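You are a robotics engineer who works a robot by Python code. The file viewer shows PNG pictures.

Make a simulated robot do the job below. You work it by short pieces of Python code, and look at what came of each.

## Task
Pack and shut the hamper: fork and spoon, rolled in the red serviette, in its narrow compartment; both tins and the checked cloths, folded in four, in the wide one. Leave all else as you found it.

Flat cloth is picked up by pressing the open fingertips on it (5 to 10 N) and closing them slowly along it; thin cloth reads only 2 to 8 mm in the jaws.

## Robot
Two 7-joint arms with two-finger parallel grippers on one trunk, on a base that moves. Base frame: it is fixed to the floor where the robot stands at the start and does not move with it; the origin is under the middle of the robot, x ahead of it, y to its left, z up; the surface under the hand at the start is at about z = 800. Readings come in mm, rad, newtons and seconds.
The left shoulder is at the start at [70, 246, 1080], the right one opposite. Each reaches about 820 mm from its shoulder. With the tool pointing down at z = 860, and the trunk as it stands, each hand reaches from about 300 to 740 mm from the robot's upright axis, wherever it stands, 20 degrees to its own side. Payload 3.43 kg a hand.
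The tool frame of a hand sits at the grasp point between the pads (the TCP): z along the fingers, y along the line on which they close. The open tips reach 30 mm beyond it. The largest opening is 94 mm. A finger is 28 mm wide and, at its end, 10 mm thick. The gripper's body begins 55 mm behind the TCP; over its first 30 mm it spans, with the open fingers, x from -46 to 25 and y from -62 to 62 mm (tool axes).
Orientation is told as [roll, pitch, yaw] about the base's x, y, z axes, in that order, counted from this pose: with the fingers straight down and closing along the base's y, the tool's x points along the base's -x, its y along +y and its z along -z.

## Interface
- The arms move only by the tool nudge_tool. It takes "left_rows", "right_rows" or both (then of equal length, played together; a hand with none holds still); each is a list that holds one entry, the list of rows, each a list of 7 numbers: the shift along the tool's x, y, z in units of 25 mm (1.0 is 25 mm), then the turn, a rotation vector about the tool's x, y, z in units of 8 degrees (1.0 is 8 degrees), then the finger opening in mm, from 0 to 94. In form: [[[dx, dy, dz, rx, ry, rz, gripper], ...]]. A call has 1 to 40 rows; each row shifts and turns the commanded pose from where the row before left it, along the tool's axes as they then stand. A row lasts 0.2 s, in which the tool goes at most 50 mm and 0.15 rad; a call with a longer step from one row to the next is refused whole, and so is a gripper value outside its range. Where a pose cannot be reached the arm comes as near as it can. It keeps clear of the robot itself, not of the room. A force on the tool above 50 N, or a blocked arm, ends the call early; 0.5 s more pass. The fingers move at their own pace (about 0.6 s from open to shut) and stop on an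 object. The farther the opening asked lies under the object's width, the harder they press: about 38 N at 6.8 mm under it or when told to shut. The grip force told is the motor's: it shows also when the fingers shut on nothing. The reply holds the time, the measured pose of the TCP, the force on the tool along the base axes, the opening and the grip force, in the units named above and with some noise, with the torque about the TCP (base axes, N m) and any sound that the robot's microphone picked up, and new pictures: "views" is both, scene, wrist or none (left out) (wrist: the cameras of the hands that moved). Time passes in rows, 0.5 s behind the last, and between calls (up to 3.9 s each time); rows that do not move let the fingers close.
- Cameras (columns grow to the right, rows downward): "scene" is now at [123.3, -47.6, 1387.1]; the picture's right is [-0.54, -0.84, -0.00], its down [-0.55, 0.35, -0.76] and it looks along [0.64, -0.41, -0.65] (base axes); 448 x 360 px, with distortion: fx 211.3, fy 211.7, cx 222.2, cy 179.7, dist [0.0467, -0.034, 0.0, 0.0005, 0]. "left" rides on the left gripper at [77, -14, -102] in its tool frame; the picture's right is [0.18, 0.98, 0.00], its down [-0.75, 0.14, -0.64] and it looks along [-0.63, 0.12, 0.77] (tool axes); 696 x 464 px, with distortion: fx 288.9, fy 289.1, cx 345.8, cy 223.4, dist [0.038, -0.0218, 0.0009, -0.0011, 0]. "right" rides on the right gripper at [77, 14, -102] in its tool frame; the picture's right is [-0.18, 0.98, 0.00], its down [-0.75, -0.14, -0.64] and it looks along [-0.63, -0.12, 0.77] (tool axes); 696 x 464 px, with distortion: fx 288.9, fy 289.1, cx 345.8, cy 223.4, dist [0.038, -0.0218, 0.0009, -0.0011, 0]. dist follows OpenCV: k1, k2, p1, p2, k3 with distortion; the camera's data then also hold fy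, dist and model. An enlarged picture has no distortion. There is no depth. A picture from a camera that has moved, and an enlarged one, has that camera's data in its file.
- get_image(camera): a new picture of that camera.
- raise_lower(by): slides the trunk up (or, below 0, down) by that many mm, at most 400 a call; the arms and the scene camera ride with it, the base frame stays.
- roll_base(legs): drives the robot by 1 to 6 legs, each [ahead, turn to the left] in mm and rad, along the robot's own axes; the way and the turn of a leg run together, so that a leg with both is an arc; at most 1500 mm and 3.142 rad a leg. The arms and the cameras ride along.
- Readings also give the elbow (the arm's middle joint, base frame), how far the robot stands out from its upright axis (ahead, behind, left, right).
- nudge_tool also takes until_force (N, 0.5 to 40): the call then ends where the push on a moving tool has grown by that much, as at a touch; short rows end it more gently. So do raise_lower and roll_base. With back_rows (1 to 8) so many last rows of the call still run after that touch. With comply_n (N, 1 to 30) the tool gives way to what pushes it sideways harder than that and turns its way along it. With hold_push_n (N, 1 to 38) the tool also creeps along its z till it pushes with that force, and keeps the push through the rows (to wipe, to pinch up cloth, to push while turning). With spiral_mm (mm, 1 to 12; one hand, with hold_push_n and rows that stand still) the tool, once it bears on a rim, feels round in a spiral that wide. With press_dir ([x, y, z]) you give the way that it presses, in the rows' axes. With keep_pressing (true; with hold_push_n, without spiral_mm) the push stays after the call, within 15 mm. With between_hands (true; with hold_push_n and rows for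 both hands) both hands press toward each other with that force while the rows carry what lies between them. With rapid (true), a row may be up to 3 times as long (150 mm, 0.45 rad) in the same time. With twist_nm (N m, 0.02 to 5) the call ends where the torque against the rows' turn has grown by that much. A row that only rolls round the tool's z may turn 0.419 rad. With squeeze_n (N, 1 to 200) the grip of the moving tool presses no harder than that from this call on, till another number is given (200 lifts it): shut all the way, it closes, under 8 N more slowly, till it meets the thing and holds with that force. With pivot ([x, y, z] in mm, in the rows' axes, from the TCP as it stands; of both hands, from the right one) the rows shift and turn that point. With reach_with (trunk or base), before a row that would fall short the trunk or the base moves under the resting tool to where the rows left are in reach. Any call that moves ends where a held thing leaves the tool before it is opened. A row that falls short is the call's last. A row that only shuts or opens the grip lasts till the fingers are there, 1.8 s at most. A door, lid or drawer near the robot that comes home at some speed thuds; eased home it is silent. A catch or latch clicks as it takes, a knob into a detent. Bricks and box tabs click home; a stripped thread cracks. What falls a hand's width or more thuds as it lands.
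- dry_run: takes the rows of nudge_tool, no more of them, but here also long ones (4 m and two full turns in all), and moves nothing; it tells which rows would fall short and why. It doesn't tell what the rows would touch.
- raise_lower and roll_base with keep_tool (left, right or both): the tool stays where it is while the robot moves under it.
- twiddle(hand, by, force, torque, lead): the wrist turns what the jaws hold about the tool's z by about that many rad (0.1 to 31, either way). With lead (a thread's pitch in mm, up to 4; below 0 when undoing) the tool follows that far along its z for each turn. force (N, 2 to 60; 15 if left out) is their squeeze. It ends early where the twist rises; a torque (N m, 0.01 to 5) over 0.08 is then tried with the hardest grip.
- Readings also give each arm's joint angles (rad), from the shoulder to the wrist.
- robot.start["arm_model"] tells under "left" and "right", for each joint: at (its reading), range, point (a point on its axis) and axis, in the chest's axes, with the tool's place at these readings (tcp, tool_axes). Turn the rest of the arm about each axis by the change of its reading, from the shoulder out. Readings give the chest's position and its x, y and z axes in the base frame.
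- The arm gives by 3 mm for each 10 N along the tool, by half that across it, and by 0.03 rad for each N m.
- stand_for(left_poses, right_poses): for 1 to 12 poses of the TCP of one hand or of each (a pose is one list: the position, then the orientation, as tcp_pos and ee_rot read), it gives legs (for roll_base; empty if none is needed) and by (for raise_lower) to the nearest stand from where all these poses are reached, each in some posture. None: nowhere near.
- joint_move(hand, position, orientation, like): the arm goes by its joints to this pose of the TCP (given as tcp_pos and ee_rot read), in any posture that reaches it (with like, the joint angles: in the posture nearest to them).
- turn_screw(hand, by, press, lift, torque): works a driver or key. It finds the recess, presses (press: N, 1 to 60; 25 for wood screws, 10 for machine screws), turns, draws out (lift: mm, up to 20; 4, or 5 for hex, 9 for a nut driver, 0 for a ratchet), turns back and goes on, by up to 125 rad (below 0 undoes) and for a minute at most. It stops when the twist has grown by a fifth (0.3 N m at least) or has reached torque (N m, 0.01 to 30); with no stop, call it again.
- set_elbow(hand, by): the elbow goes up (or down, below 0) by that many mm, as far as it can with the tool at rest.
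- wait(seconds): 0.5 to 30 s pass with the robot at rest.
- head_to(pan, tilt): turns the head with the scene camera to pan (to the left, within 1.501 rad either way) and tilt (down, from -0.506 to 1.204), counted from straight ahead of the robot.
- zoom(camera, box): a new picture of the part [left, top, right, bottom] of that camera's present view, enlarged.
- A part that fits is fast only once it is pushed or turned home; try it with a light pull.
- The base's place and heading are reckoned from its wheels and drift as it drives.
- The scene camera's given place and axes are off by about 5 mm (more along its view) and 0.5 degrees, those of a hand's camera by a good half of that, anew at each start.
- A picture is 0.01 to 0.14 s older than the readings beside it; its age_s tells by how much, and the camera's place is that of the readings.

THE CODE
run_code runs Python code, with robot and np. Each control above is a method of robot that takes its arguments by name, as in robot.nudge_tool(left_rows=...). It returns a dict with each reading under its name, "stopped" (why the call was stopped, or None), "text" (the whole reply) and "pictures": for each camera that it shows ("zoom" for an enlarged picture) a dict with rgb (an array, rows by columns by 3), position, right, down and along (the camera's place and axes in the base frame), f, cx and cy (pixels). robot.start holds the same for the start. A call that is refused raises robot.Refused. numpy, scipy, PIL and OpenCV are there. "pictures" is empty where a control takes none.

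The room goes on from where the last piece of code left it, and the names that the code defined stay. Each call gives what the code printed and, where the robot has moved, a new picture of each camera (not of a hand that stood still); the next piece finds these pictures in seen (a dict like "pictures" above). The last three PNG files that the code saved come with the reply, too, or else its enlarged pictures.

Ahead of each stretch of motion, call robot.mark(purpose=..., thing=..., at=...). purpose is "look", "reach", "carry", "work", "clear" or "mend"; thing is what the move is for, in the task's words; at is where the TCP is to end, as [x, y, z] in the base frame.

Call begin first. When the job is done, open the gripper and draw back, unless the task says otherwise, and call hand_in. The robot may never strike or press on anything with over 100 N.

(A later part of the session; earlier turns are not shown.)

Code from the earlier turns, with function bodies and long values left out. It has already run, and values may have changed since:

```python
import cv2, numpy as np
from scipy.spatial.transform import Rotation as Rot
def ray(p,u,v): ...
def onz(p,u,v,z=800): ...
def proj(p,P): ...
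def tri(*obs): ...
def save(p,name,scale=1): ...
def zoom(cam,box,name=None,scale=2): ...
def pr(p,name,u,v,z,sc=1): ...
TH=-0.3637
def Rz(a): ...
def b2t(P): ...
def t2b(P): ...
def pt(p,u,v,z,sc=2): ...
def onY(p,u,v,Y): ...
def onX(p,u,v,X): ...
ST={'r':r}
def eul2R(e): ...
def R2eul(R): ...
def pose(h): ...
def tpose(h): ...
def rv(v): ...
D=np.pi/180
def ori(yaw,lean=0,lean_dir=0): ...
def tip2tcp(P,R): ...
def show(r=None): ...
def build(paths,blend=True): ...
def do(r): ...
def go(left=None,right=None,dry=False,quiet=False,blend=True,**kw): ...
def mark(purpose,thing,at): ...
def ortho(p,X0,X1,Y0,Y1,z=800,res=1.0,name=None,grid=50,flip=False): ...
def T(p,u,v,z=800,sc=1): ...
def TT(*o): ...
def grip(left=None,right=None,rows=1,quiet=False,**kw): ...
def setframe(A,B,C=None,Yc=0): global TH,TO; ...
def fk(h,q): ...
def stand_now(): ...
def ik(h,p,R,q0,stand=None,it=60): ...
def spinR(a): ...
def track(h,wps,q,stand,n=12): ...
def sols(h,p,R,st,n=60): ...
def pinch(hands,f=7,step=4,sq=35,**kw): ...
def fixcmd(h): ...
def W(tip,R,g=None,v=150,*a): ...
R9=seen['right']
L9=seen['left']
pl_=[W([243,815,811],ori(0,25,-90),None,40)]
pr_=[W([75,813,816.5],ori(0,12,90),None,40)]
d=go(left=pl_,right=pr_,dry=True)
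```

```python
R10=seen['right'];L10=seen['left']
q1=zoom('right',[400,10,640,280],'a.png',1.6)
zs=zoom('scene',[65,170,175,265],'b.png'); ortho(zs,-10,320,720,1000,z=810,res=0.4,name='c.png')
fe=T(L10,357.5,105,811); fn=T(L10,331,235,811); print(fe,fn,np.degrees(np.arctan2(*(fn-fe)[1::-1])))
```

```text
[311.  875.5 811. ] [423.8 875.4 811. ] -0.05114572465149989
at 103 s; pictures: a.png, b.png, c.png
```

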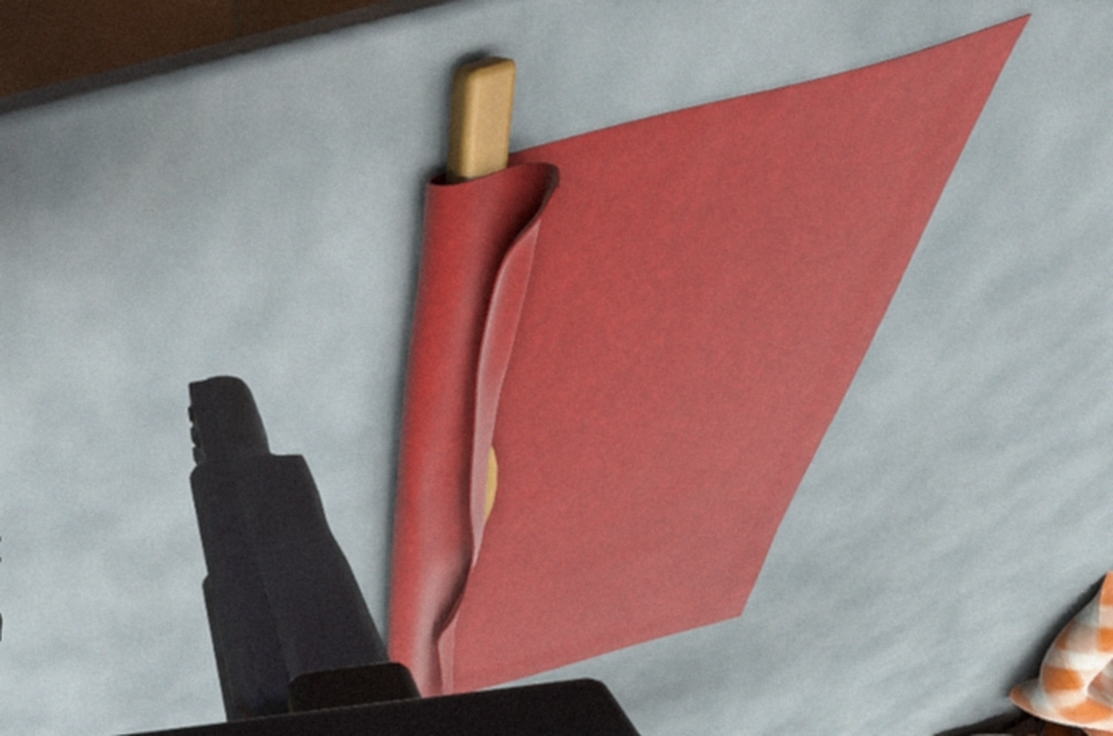

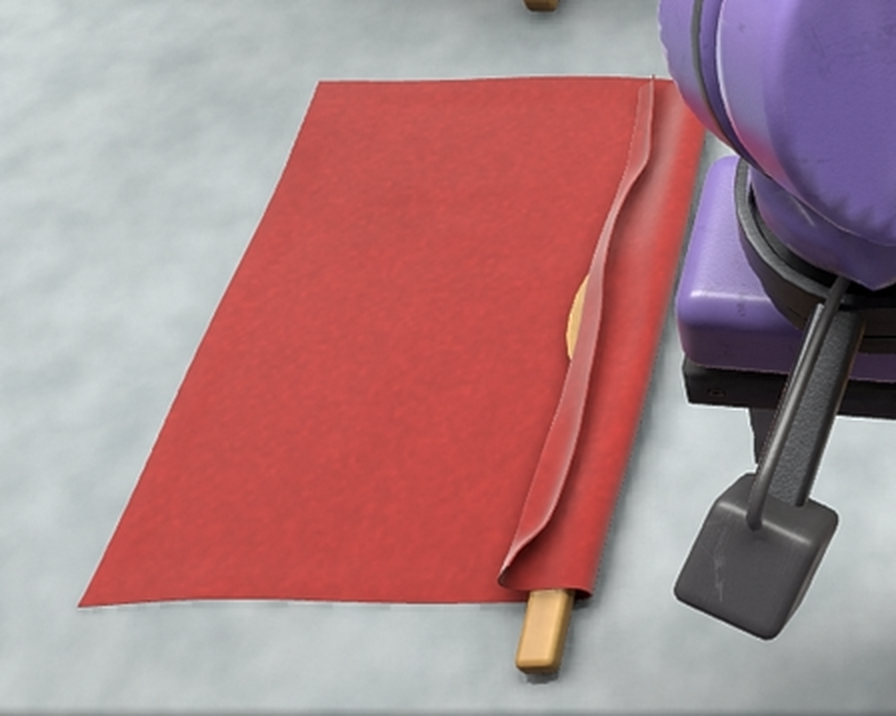

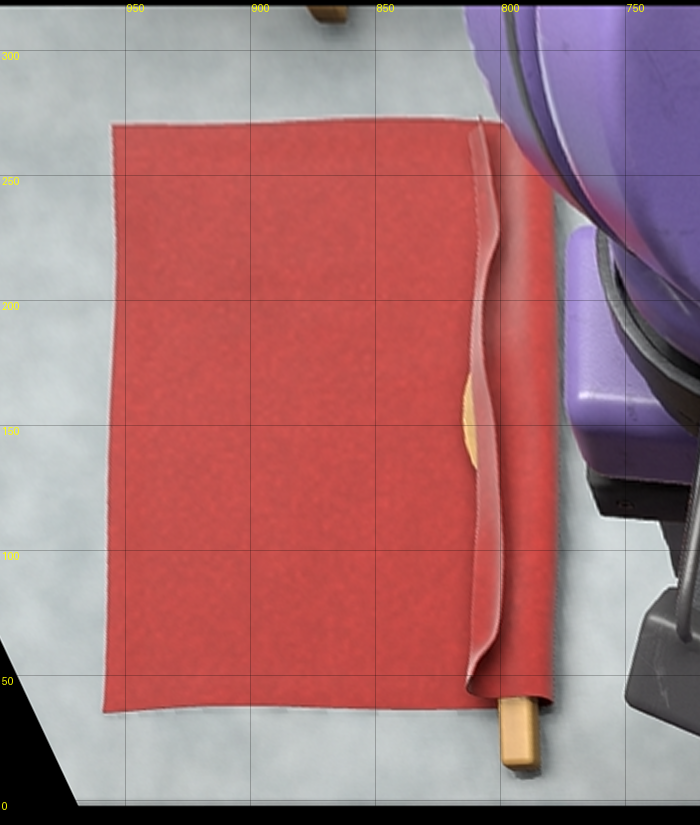

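```python
mark('reach','fork',[372,875.5,831.5])
go(left=[([370,875.5,865],ori(0),30,120),([372,875.5,840],None,28,80),([372,875.5,831.5],None,28,30)],quiet=True)
grip(left=0,squeeze_n=20,views='wrist')
def swivel(h,p,R,st,q0):
    out=[]
    q,e,pts=ik(h,p,R,q0,st,100)
    if e>2e-3: return out
    for sg in(1,-1):
        qq=q.copy(); prev=None; lst=[]
        for k in range(60):
            pc,Rt,P_,A_=fk(h,qq); J=np.r_[np.cross(A_,pc-P_).T/300,A_.T]; n=np.linalg.svd(J)[2][-1]
            if prev is None: n=n*np.sign(n[0])*sg
            elif n@prev<0: n=-n
            prev=n; q2,e,pts=ik(h,p,R,qq+0.1*n,st)
            if e>2e-3 or np.linalg.norm(q2-qq)<0.03: break
            qq=q2; lst.append((qq,pts[3]))
        out=out+lst if sg==1 else lst[::-1]+out
    return out
for st in[(-440,780,0,1080),(-470,700,0,1080),(-470,780,0,1180),(-470,700,15,1080),(-500,620,15,1080),(-500,553,15,1080),(-450,780,-15,1080)]:
    o=swivel('right',[3,793,815],spinR(180),st,[1.22,.3,1.08,1.87,-2.7,-2.19,2.78])
    print(st,len(o))
    for q,el in o[::max(1,len(o)-1)]: print('   ',np.round(q*100).astype(int),el)
```

```text
left tcp [372.3 875.3 830.8] tip [372.3 875.3 800.8] z [  -0.    0. -100.] x [-100.    1.    0.] w 12.9 gf 18.3 F [0.2 0.7 3.5] q [1.75, 0.37, 0.72, 0.69, -0.4, -1.49, 0.54] elb [  48.6  890.  1107. ]
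right tcp [ 41.1 660.1 930.2] tip [ 41.  665.2 900.7] z [ -0.  17. -98.] x [-100.   -0.    0.] w 39.9 gf 0.0 F [-0.2  0.8 -0.3] q [1.6, 0.16, 1.65, 1.88, -0.99, -1.77, 2.27] elb [  63.1  293.5 1092. ]
base [-300.5  552.9] 360.0 chest z 1079.7 t 106.5
>> left_mean force: [0.4, 0.02, 3.31]
>> right_mean force: [-0.45, -0.82, -0.05]
>> left joints allow a turn about the tool's z of: [3.665, -2.618]
(-440, 780, 0, 1080) 4
    [ 110   25  113  190 -282 -234  278] [-119.9  488.   938.4]
    [ 123   18  101  190 -260 -245  297] [-102.9  506.1  967.9]
(-470, 700, 0, 1080) 6
    [ 108    0  120  159 -283 -220  267] [-149.9  481.1  933.8]
    [ 130  -11   99  159 -246 -231  296] [-129.7  511.7  989. ]
(-470, 780, 0, 1180) 0
(-470, 700, 15, 1080) 5
    [  94   31  135  179 -283 -243  274] [-104.4  481.   907.5]
    [ 110   26  120  179 -255 -257  297] [-84.4 498.7 939.8]
(-500, 620, 15, 1080) 7
    [ 100    5  136  145 -283 -225  265] [-139.3  477.1  918.2]
    [ 126   -4  109  145 -238 -238  297] [-118.1  507.8  978.3]
(-500, 553, 15, 1080) 10
    [ 102  -20  135  112 -283 -212  261] [-166.5  477.6  928.2]
    [ 137  -37   89  112 -216 -217  297] [-157.5  520.9 1009.5]
(-450, 780, -15, 1080) 5
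    [ 129   -9   98  170 -276 -210  279] [-172.1  503.4  984.1]
    [ 143  -20   87  170 -254 -216  297] [-161.   529.4 1021.4]
at 106 s; pictures: scene, left
```

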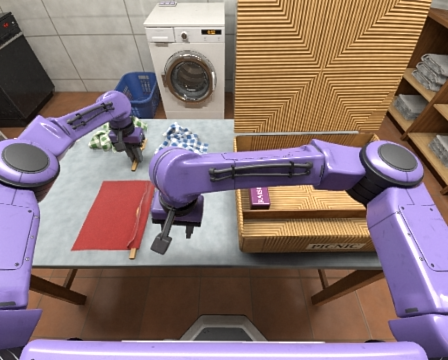

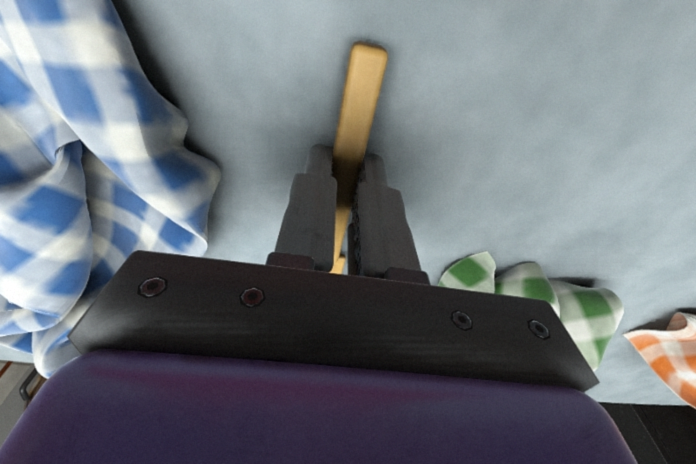

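```python
fixcmd('left')
mark('carry','fork',[60,790,970])
go(left=[([365,870,900],None,None,150),([260,700,975],ori(0),None,230),([215,590,985],ori(0),None,200)],
   right=[([45,620,945],ori(0,15,60),40,150),([55,480,985],ori(0,30,0),40,230),([60,400,995],ori(0,40,0),40,200)])
print(ST['r']['stands out'])
```

```text
!! left off by [24.2 55.5 -4.8] 0.007
!! right off by [-1.5 68.4 -7.8] 0.155
left tcp [239.2 645.5 980.2] tip [239.1 645.6 950.2] z [  -0.    0. -100.] x [-100.   -1.    0.] w 12.9 gf 17.9 F [-0.1  1.6  0. ] q [2.32, 0.26, 0.79, 1.48, -0.33, -1.47, 1.21] elb [  -4.4  856.8 1260. ]
right tcp [ 58.5 468.4 987.2] tip [ 74.  468.4 961.5] z [ 52.  -0. -86.] x [-86.  -0. -52.] w 39.9 gf 0.0 F [-1.3  0.7  0.8] q [1.87, 0.76, 1.61, 2.51, -1.11, -2.01, 2.4] elb [  -6.5  133.8 1150. ]
base [-300.5  552.9] 360.0 chest z 1081.2 t 108.9
>> right hand out of reach, approached as far as the arm can: row 9 (row 9: joint 4 at its end (1 is at the shoulder); short by 28.0 mm and 0.052 rad)
>> left joints allow a turn about the tool's z of: [5.236, -2.269]
>> right joints allow a turn about the tool's z of: [0.698, -5.76]
[590.0, 270.0, 380.0, 490.0]
at 109 s; pictures: scene, right, left
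```

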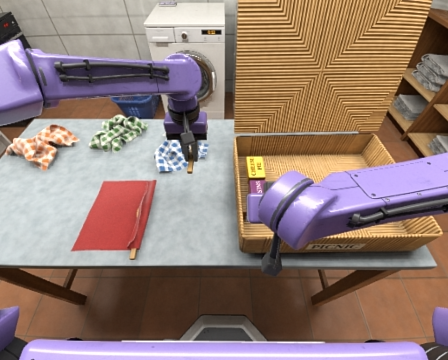

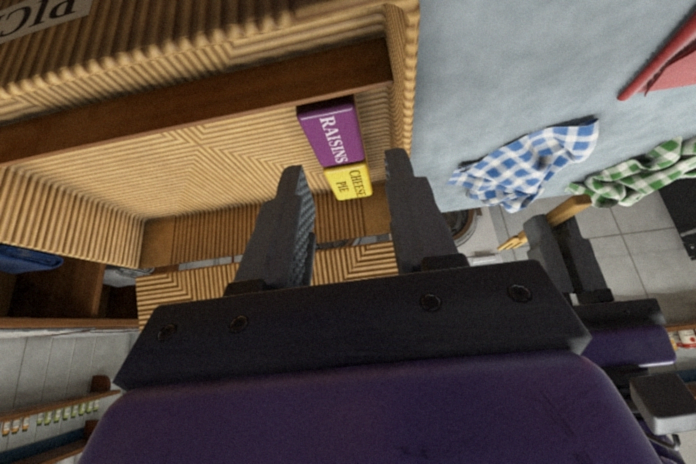

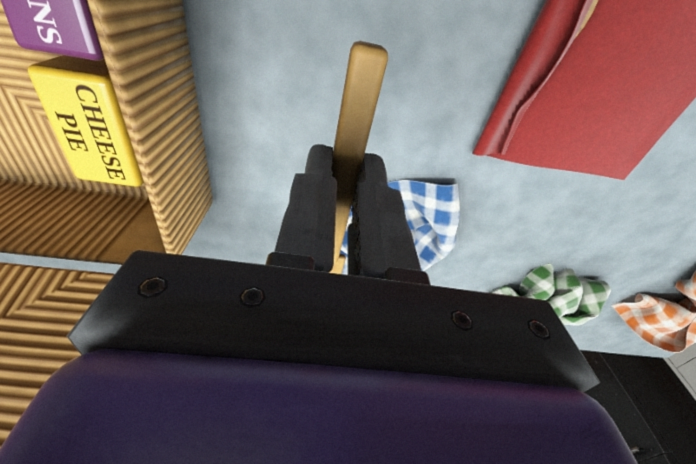

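```python
def mv(left=None,right=None,**kw):
    import io,contextlib
    b=io.StringIO()
    with contextlib.redirect_stdout(b): d=go(left=left,right=right,dry=True)
    if 'every row' not in d['text']:
        print(b.getvalue()); raise RuntimeError('not in reach')
    return go(left=left,right=right,**kw)
mark('carry','fork',[85,880,980])
r=do(robot.roll_base(legs=[[0,-57*D],[-283,0],[0,57*D]])); ST['cmd']={}
show()
```

```text
left tcp [ 97.3 880.9 979.7] tip [ 97.3 881.  949.7] z [  -0.    0. -100.] x [-100.   -1.    0.] w 12.9 gf 18.2 F [-0.6  0.8  0.5] q [2.32, 0.26, 0.79, 1.48, -0.33, -1.47, 1.2] elb [-146.7 1091.9 1260. ]
right tcp [-83.2 703.2 987.2] tip [-67.6 703.3 961.6] z [ 52.   0. -85.] x [-85.  -0. -52.] w 39.9 gf 0.1 F [-1.6  0.5  0.4] q [1.87, 0.76, 1.61, 2.51, -1.11, -2.01, 2.4] elb [-148.8  368.9 1151. ]
base [-437.8  792.1] 360.0 chest z 1081.2 t 116.2
at 116 s; pictures: scene, right, left
```

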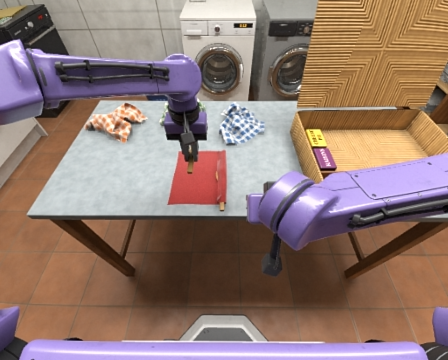

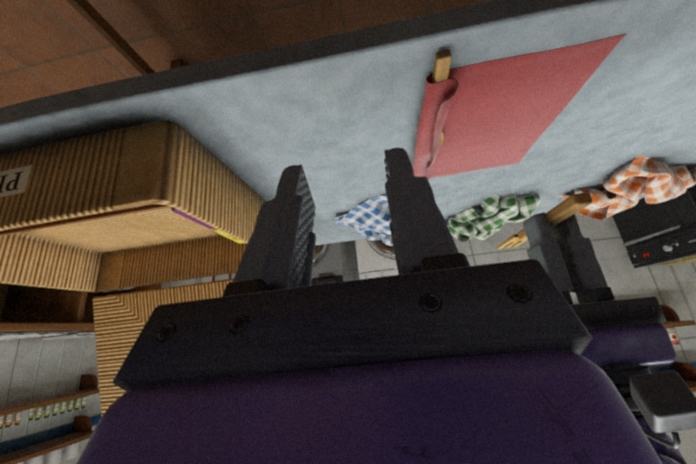

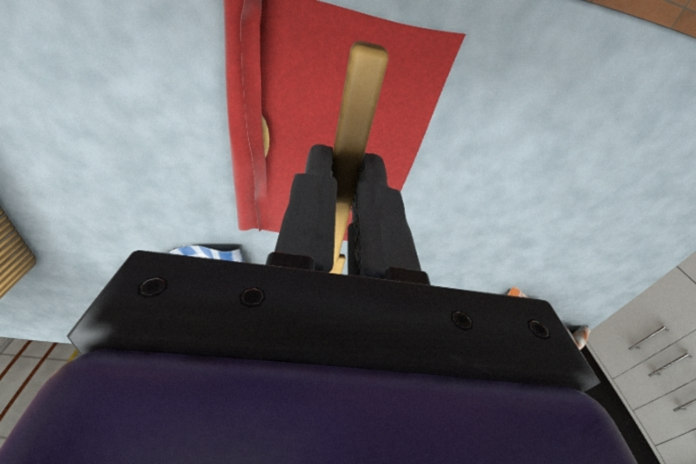

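```python
S5=seen['scene'];R11=seen['right'];L11=seen['left']
za=zoom('scene',[15,95,175,225],'a.png'); zb=zoom('scene',[160,140,260,222],'b.png'); zc=zoom('scene',[280,95,448,225],'c.png')
print(T(S5,27,215),T(S5,245,216),T(R11,0,108),T(R11,470,4),T(R11,626,35,801),T(L11,466,34,801),T(R11,444,52,812))
```

```text
[   5.7 1382.3  800. ] [  1.5 723.7 800. ] [-19.7 363.8 800. ] [-20.2 813.2 800. ] [ 42. 972. 801.] [ 34.4 969.8 801. ] [  9.7 795.2 812. ]
at 116 s; pictures: a.png, b.png, c.png
```

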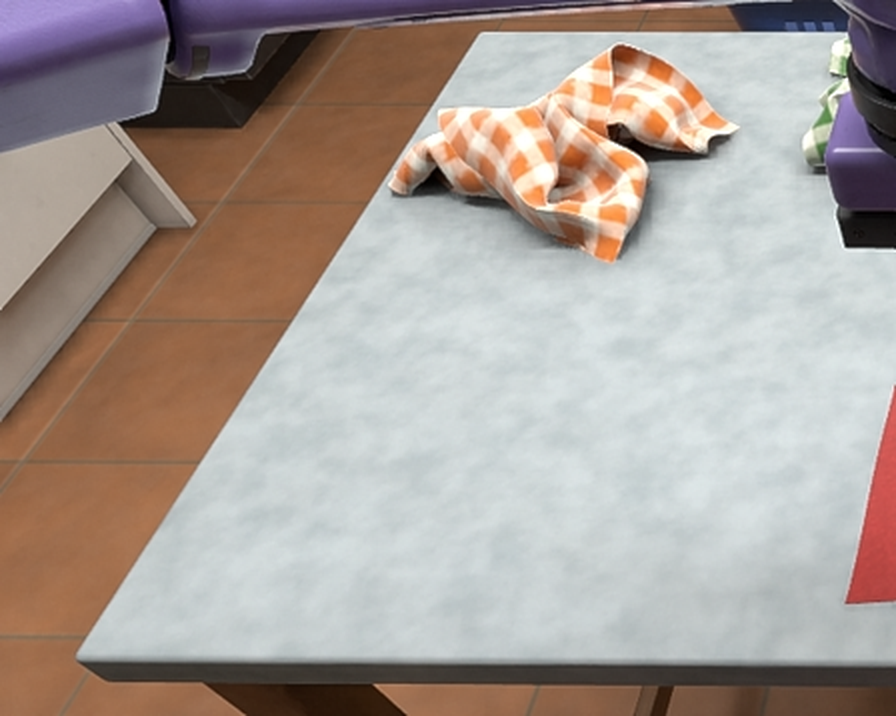

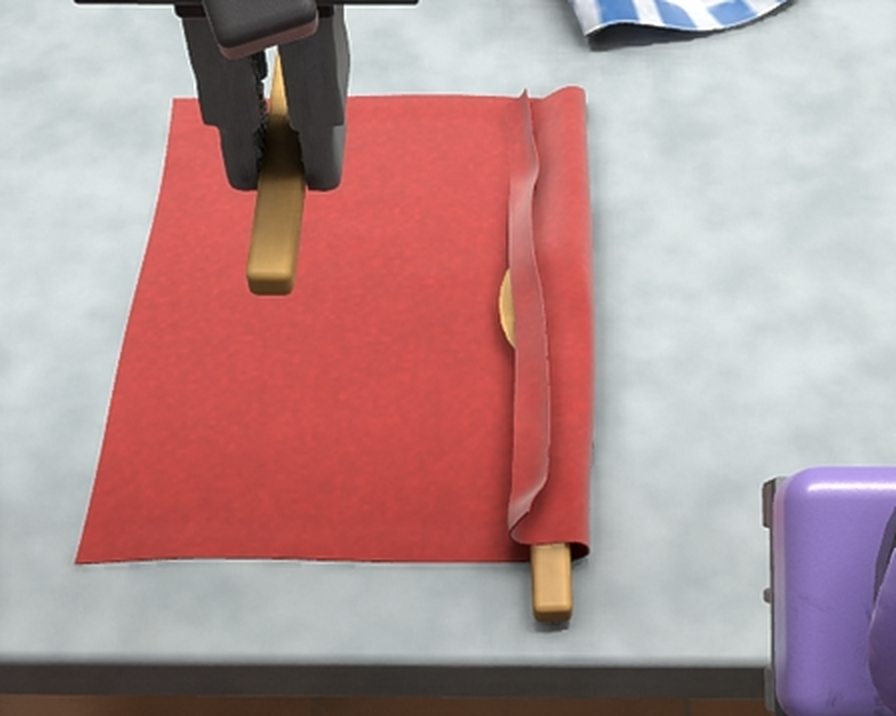

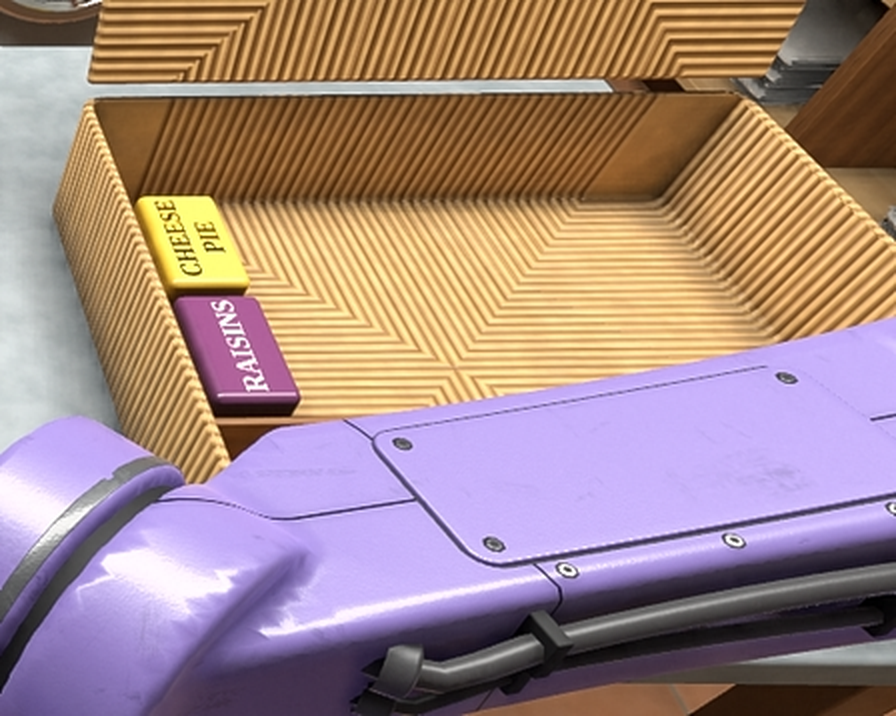

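```python
print(T(zb,552,620,806,2),T(zb,550,600,812,2),T(zb,551,546,812,2),T(zb,499,308,808,2))
def spin_path(p0,a0,a1,dy,z,g=None,v=130,step=45):
    n=int(np.ceil(abs(a1-a0)/step)); return [([p0[0],p0[1]+dy*k/n,z],spinR(a0+(a1-a0)*k/n),g,v) for k in range(1,n+1)]
app=[([-55,770,900],ori(0,62,0),40,150),([-45,795,822],spinR(180),40,150),([3,795,816],spinR(180),40,60)]
go(right=app,dry=True)
go(right=app+[([3,795,838],spinR(170),None)]+spin_path([3,795],170,-200,95,838),dry=True)
```

```text
[ 15.4 793.8 806. ] [ 19.9 794.5 812. ] [ 42.  794.2 812. ] [155.1 815.  808. ]
dry 13 rows: ['right hand would fall short: row 1, 2, 3 (row 1: joint 4 at its end (1 is at the shoulder); short by 6.0 mm and 0.035 rad; another posture of the arm reaches the last pose; with reach_with the robot looks for a place from which the rows are in reach)']
dry 64 rows: ['right hand would fall short: row 1, 2, 32 (row 1: joint 4 at its end (1 is at the shoulder); short by 38.0 mm and 0.192 rad; another posture of the arm reaches the last pose; with reach_with the robot looks for a place from which the rows are in reach)']
at 116 s; pictures: scene
```

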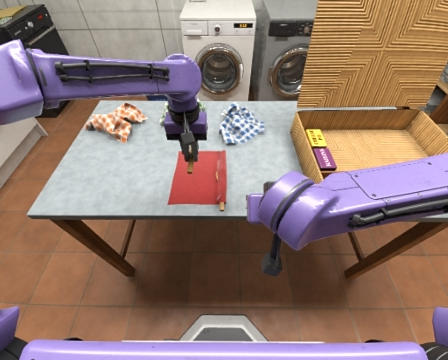

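```python
def dry_long(h,wps):
    p,R=ST.get('cmd',{}).get(h,tpose(h)); rows=[]
    for w in wps:
        p2=p if w[0] is None else np.array(w[0],float); R2=R if w[1] is None else w[1]
        rows.append([float(x) for x in np.r_[R.T@(p2-p)/25,Rot.from_matrix(R.T@R2).as_rotvec()/(8*D),ST['g'][h]]]); p,R=p2,R2
    r=robot.dry_run(**{h+'_rows':[rows]}); print([l for l in r['text'].split('\n') if l.split(':')[0] not in robot.start])
app=[([-72,765,925],ori(0,38,0),40,150),([-50,792,860],ori(0,68,0),40,150),([-45,795,822],spinR(180),40,150),([3,795,816],spinR(180),40,60)]
go(right=app,dry=True)
for a1 in(-160,-180,-200):
    dry_long('right',app+[([3,795,838],spinR(170),None)]+spin_path([3,795],170,a1,95,838,step=20))
```

```text
dry 15 rows: ['every row is in reach']
['every row is in reach']
['every row is in reach']
['right hand would fall short: row 24 (row 24: joint 2, 7 at its end (1 is at the shoulder); short by 4.0 mm and 0.192 rad; another posture of the arm reaches the last pose; with reach_with the robot looks for a place from which the rows are in reach)']
at 116 s; pictures: scene
```

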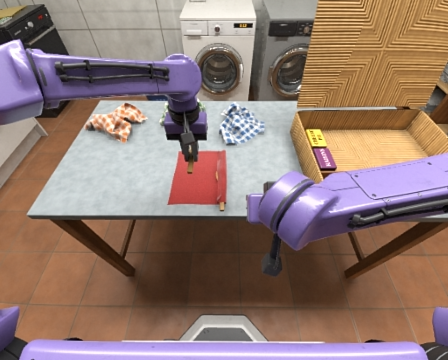

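```python
mark('carry','fork',[73,796,862])
mv(left=[([88,850,940],ori(1),None,150),([75,800,885],ori(2),None,150),([73,796,862],ori(2),None,100)],
   right=[([-72,765,925],ori(0,38,0),40,150),([-52,792,860],ori(0,68,0),38,150),([-45,795,820],spinR(180),34,150)],views='both')
```

```text
left tcp [ 73.  796.  862.3] tip [ 73.  795.9 832.3] z [   0.   -0. -100.] x [-100.   -3.    0.] w 12.9 gf 18.1 F [-0.2  0.4  0.8] q [2.13, 0.02, 0.77, 1.46, -0.47, -1.17, 1.31] elb [-112.2 1024.1 1216. ]
right tcp [-45.5 795.1 819.6] tip [-15.5 795.1 819.6] z [100.   0.   0.] x [   0.   -0. -100.] w 33.8 gf 0.0 F [-3.9  1.8  4.3] q [1.09, 0.24, 1.05, 2.02, -2.62, -2.65, 3.0] elb [-119.8  502.2  937. ]
base [-437.9  792.2] 360.0 chest z 1081.2 t 119.0
>> left joints allow a turn about the tool's z of: [4.887, -1.92]
>> right joints allow a turn about the tool's z of: [0.175, -6.283]
at 119 s; pictures: scene, right, left
```

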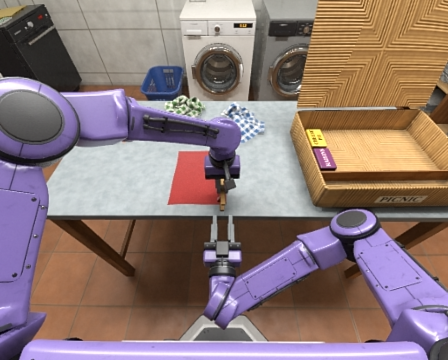

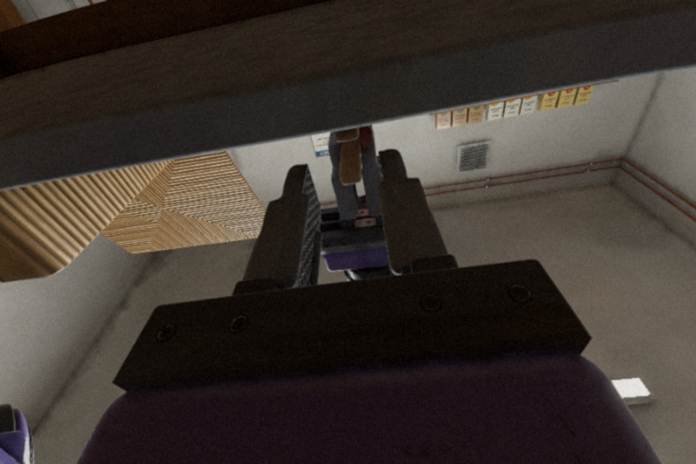

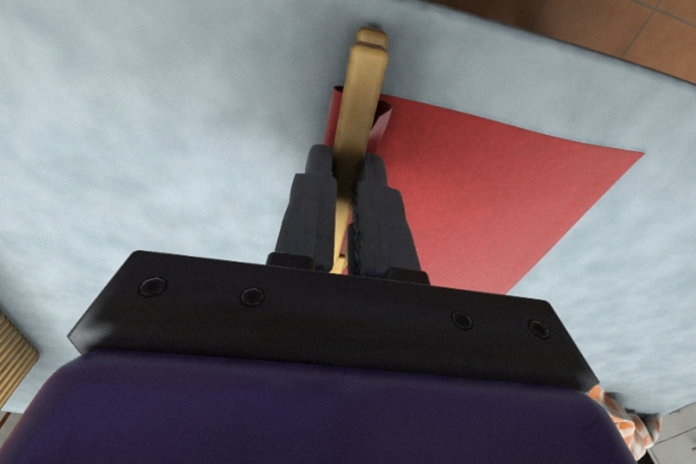

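```python
L12=seen['left']
zl=zoom('left',[310,10,430,130],'a.png',1.2); zb=zoom('scene',[185,165,260,250],'b.png')
print('spoon end',T(L12,373,29,812),'fork end',T(L12,370,45,843),'N',T(L12,390,96,801),T(L12,335,87,812))
```

```text
spoon end [  9.7 794.7 812. ] fork end [ 11.7 792.  843. ] N [ 37.3 812.8 801. ] [ 36.4 783.  812. ]
at 119 s; pictures: a.png, b.png
```

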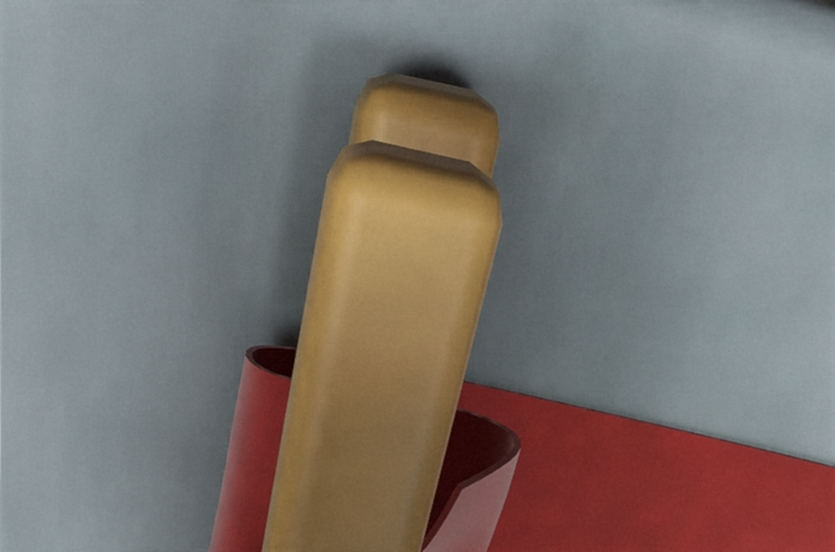

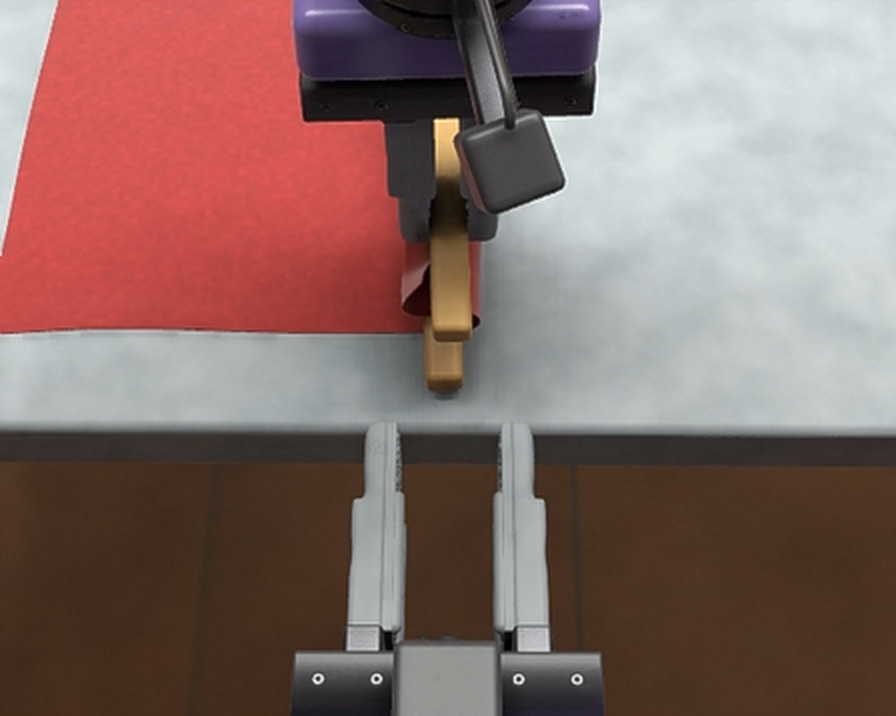

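```python
mark('carry','fork',[71,797.5,844])
mv(left=[([71,797.6,852],ori(1.2),None,40)],quiet=True)
mv(left=[([71,797.6,839],ori(1.2),None,14)],until_force=3)
Rg=Rz(1.2*D)@spinR(180)
mark('reach','fork and spoon',[2.5,794.6,815.7])
mv(right=[([-20,794.3,816.5],Rg,30,70),([2.5,794.6,815.7],Rg,30,50)],views='both')
zb=zoom('scene',[185,165,260,250],'b.png')
```

```text
STOPPED: stopped in row 6 (left hand): the force on the tool changed by as much as was asked; the commanded pose now lies on the row's line, as far along as the tool got
left tcp [ 71.4 797.4 843.6] tip [ 71.4 797.2 813.6] z [   0.   -0. -100.] x [-100.   -2.   -0.] w 12.9 gf 18.1 F [-0.9  0.6  2.2] q [2.1, 0.01, 0.75, 1.46, -0.5, -1.12, 1.29] elb [-108.7 1021.3 1209. ]
right tcp [-45.6 795.3 819.6] tip [-15.6 795.3 819.7] z [100.  -0.   0.] x [   0.   -0. -100.] w 33.8 gf 0.0 F [-4.2  1.6  4.4] q [1.09, 0.24, 1.05, 2.01, -2.62, -2.65, 3.0] elb [-121.1  502.7  936. ]
base [-437.9  792.2] 360.0 chest z 1081.1 t 121.6
>> left joints allow a turn about the tool's z of: [4.887, -1.92]
>> stopped in row 6 (left hand): the force on the tool changed by as much as was asked; the commanded pose now lies on the row's line, as far along as the tool got
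left tcp [ 71.2 797.4 843.6] tip [ 71.2 797.3 813.6] z [   0.   -0. -100.] x [-100.   -2.   -0.] w 12.9 gf 18.2 F [-0.8  0.4  1.9] q [2.1, 0.01, 0.75, 1.46, -0.5, -1.12, 1.29] elb [-108.7 1021.3 1209. ]
right tcp [  2.1 794.9 815.7] tip [ 32.1 795.4 815.9] z [100.   2.   1.] x [   1.   -0. -100.] w 30.0 gf 0.0 F [-4.8  1.6  3.8] q [1.23, 0.22, 0.99, 1.93, -2.64, -2.44, 2.96] elb [-102.2  507.   972. ]
base [-437.9  792.2] 360.0 chest z 1081.7 t 123.4
>> right joints allow a turn about the tool's z of: [0.175, -3.491]
at 123 s; pictures: scene, right, left, b.png
```

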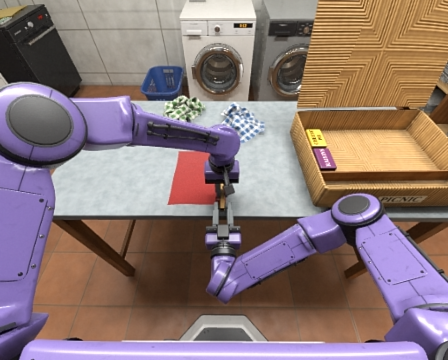

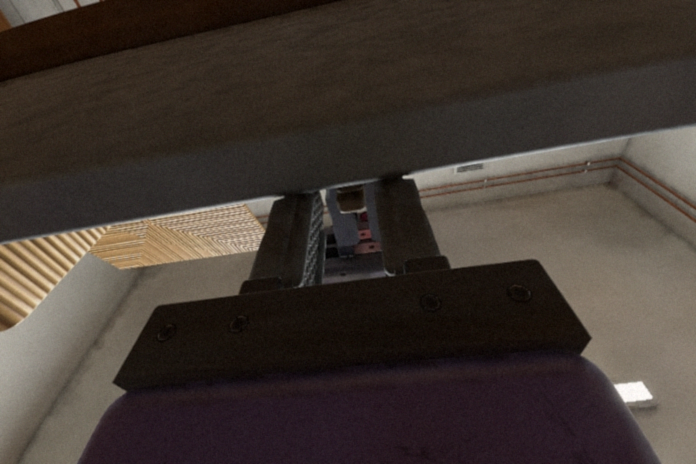

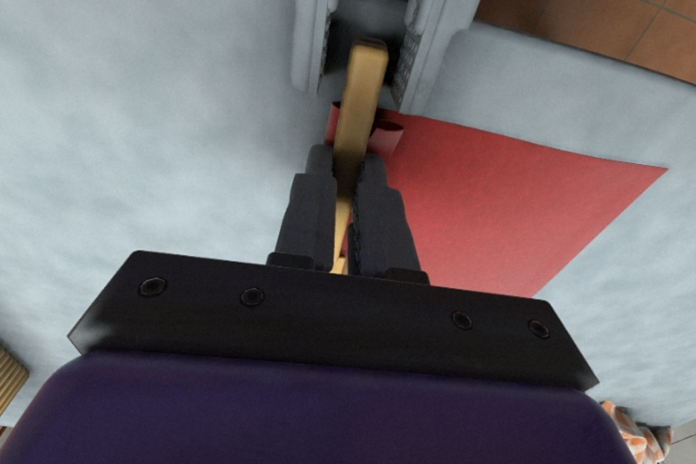

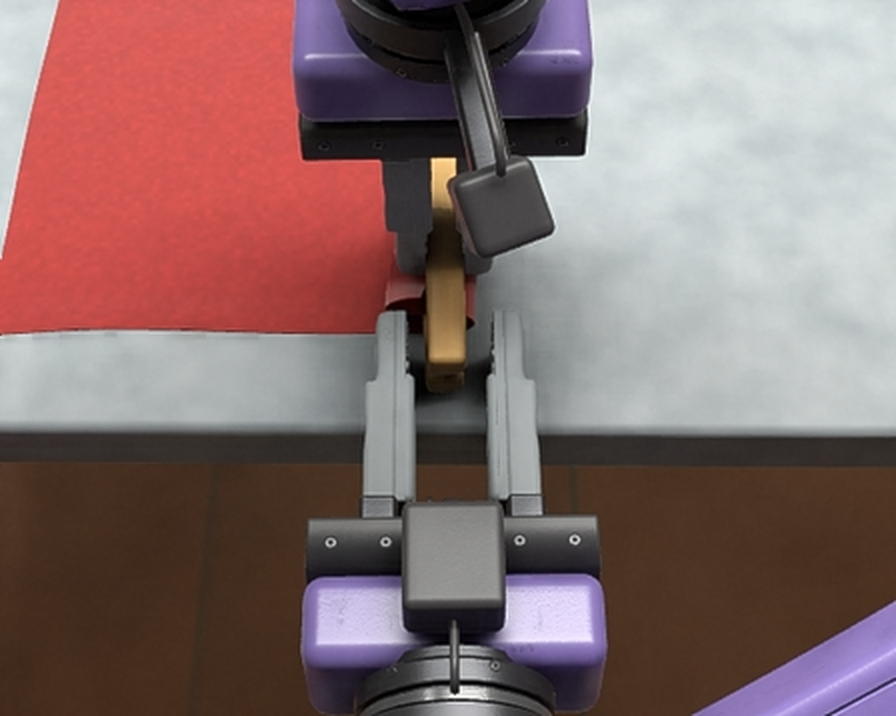

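```python
mark('reach','fork and spoon',[2.5,794.6,815.7])
grip(right=0,squeeze_n=38,quiet=True)
mark('clear','fork',[170,900,960])
grip(left=24,quiet=True)
mv(left=[([74,798,885],ori(1),28,110),([170,890,960],ori(0),50,180)],views='both')
zb=zoom('scene',[160,140,260,222],'b.png')
p0=tpose('right')[0]
dry_long('right',[([2.5,797,836],spinR(165),None)]+spin_path([2.5,797],165,-180,92,838,step=20))
```

```text
left tcp [169.5 889.7 959.8] tip [169.4 889.8 929.8] z [  -0.    0. -100.] x [-100.   -0.    0.] w 50.5 gf 0.1 F [-0.4  0.1  0.4] q [2.12, 0.14, 0.77, 1.1, -0.27, -1.56, 1.07] elb [-112.3 1060.4 1215. ]
right tcp [  2.2 794.8 815.7] tip [ 32.2 795.3 815.8] z [100.   2.   0.] x [   0.   -0. -100.] w 12.9 gf 38.0 F [-4.8  1.3  4.5] q [1.24, 0.22, 1.0, 1.93, -2.64, -2.44, 2.96] elb [-102.2  507.   971. ]
base [-437.9  792.2] 360.0 chest z 1081.1 t 126.8
>> left joints allow a turn about the tool's z of: [4.887, -2.443]
['every row is in reach']
at 127 s; pictures: scene, right, left, b.png
```

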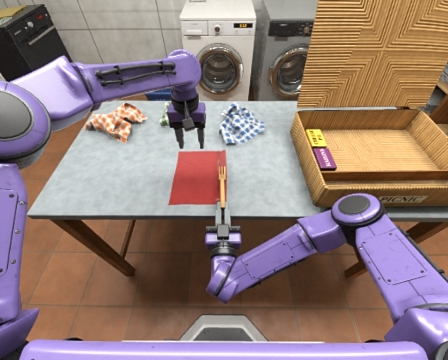

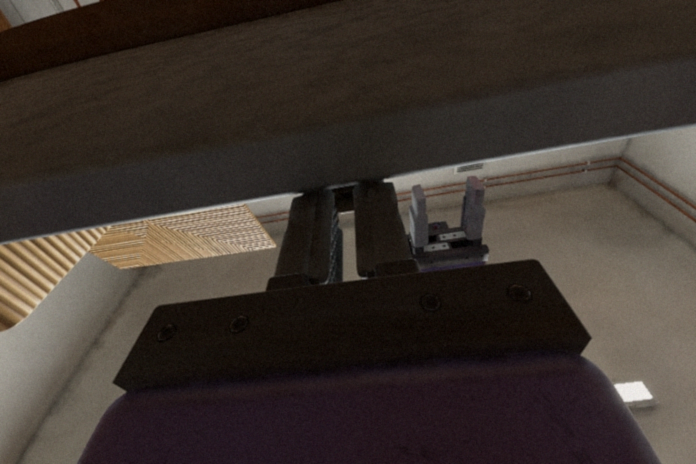

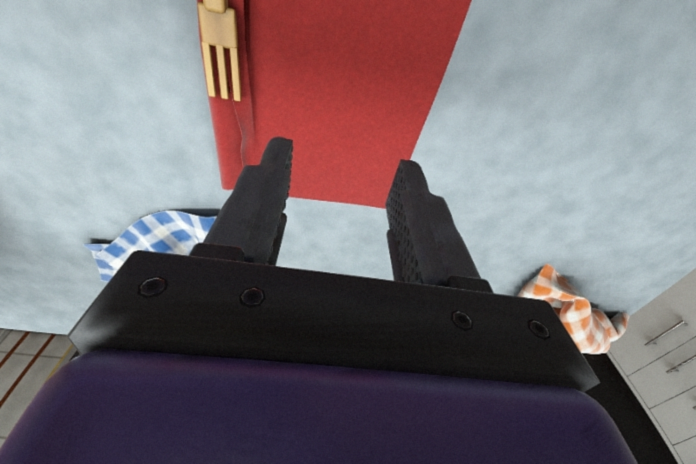

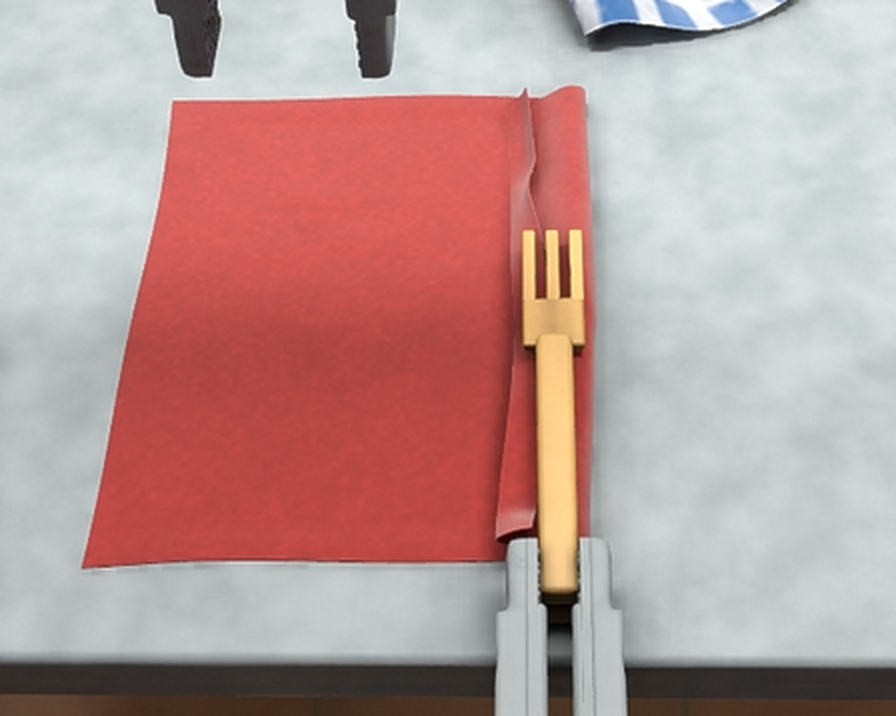

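```python
def sR(a): return Rz(0.6*D)@spinR(a)
mark('work','red serviette',[2.5,835,831])
mv(right=[([2.5,796,828],sR(170),None,60)]+[([2.5,796+40*k/4,831],sR(170-170*k/4),None,130) for k in range(1,5)],views='both')
zb=zoom('scene',[160,140,260,222],'b.png'); save(robot.get_image(camera='left')['pictures']['left'],'a.png')
```

```text
left tcp [169.5 889.7 960.1] tip [169.5 889.7 930.1] z [  -0.   -0. -100.] x [-100.   -0.    0.] w 50.5 gf 0.0 F [-0.4  0.7  0.3] q [2.12, 0.14, 0.77, 1.1, -0.28, -1.56, 1.06] elb [-112.3 1060.4 1217. ]
right tcp [  1.9 836.6 831.2] tip [ 31.9 836.9 831.3] z [100.   1.   0.] x [ -0.   0. 100.] w 12.9 gf 38.0 F [-4.1  1.7  3.8] q [1.65, -0.24, 0.73, 1.85, -1.89, -2.53, 0.36] elb [ -92.2  636.  1084. ]
base [-437.9  792.2] 360.0 chest z 1083.4 t 132.7
>> right joints allow a turn about the tool's z of: [3.491, -1.047]
at 133 s; pictures: scene, right, b.png, a.png
```

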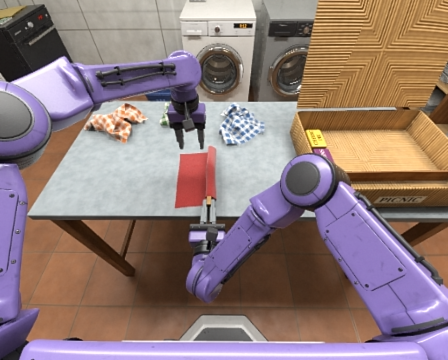

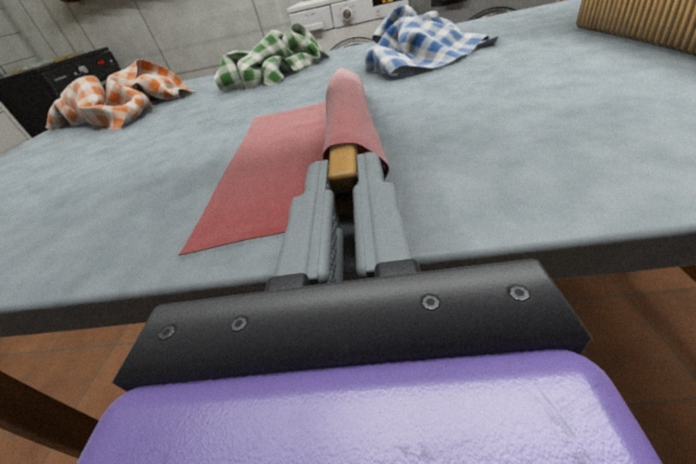

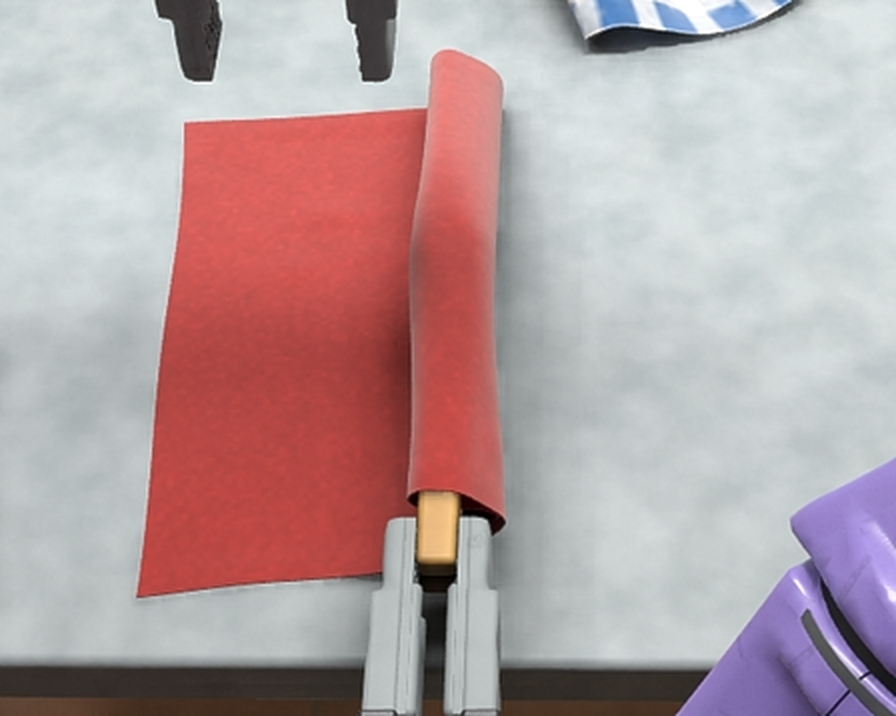

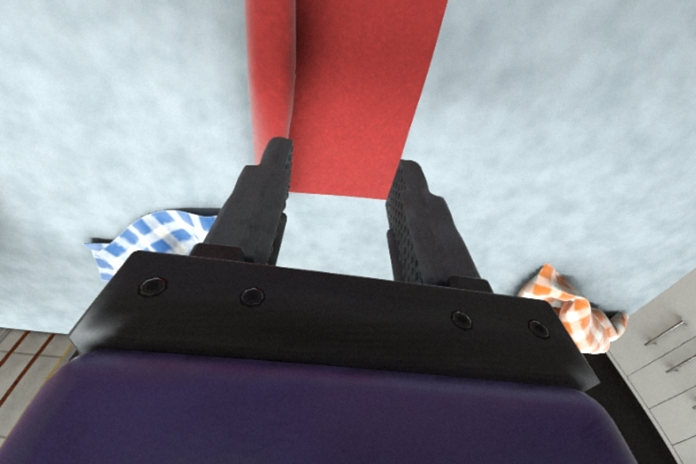

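```python
print(T(zb,136,598,801,2),T(zb,185,122,801,2),T(zb,382,574,801,2),T(zb,425,108,801,2))
def sR(a,yaw=0.6): return Rz(yaw*D)@spinR(a)
def seg(p0,p1,a0,a1,y0,y1,n,v=130): return [(np.array(p0)+(np.array(p1)-np.array(p0))*k/n,sR(a0+(a1-a0)*k/n,y0+(y1-y0)*k/n),None,v) for k in range(1,n+1)]
for yw,Y in((0.6,880),(4,875),(3,885)):
    print(yw,Y); dry_long('right',seg([2.5,836,831],[-2,Y,831],0,-180,0.6,yw,12))
```

```text
[ 28.3 942.5 801. ] [267.9 954.9 801. ] [ 38.4 855.3 801. ] [276.8 850.4 801. ]
0.6 880
['every row is in reach']
4 875
['every row is in reach']
3 885
['every row is in reach']
at 133 s; pictures: scene
```

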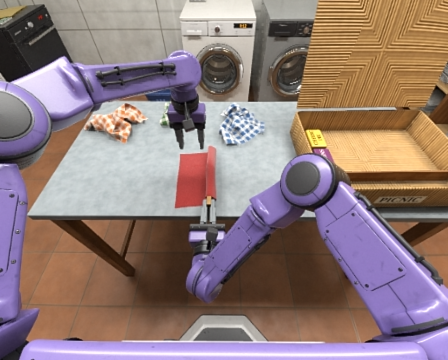

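```python
mark('work','red serviette',[-2,875,831])
mv(right=seg([2.5,836,831],[-2,875,831],0,-180,0.6,4,4),views='both')
zb=zoom('scene',[160,140,260,222],'b.png'); save(robot.get_image(camera='left')['pictures']['left'],'a.png')
```

```text
left tcp [169.5 889.7 959.9] tip [169.5 889.8 929.9] z [  -0.    0. -100.] x [-100.   -0.    0.] w 50.5 gf 0.0 F [-0.4  1.1  0.6] q [2.13, 0.14, 0.77, 1.1, -0.27, -1.57, 1.06] elb [-113.2 1060.  1215. ]
right tcp [ -2.9 875.1 830.6] tip [ 27.  877.1 830.6] z [100.   6.   0.] x [   0.   -0. -100.] w 12.9 gf 38.4 F [-3.6  1.9  3.7] q [1.67, -0.34, 0.75, 1.78, -1.94, -2.42, -2.88] elb [-101.6  661.4 1084. ]
base [-437.9  792.2] 360.0 chest z 1079.7 t 138.6
>> right joints allow a turn about the tool's z of: [6.283, -0.175]
at 139 s; pictures: scene, right, b.png, a.png
```

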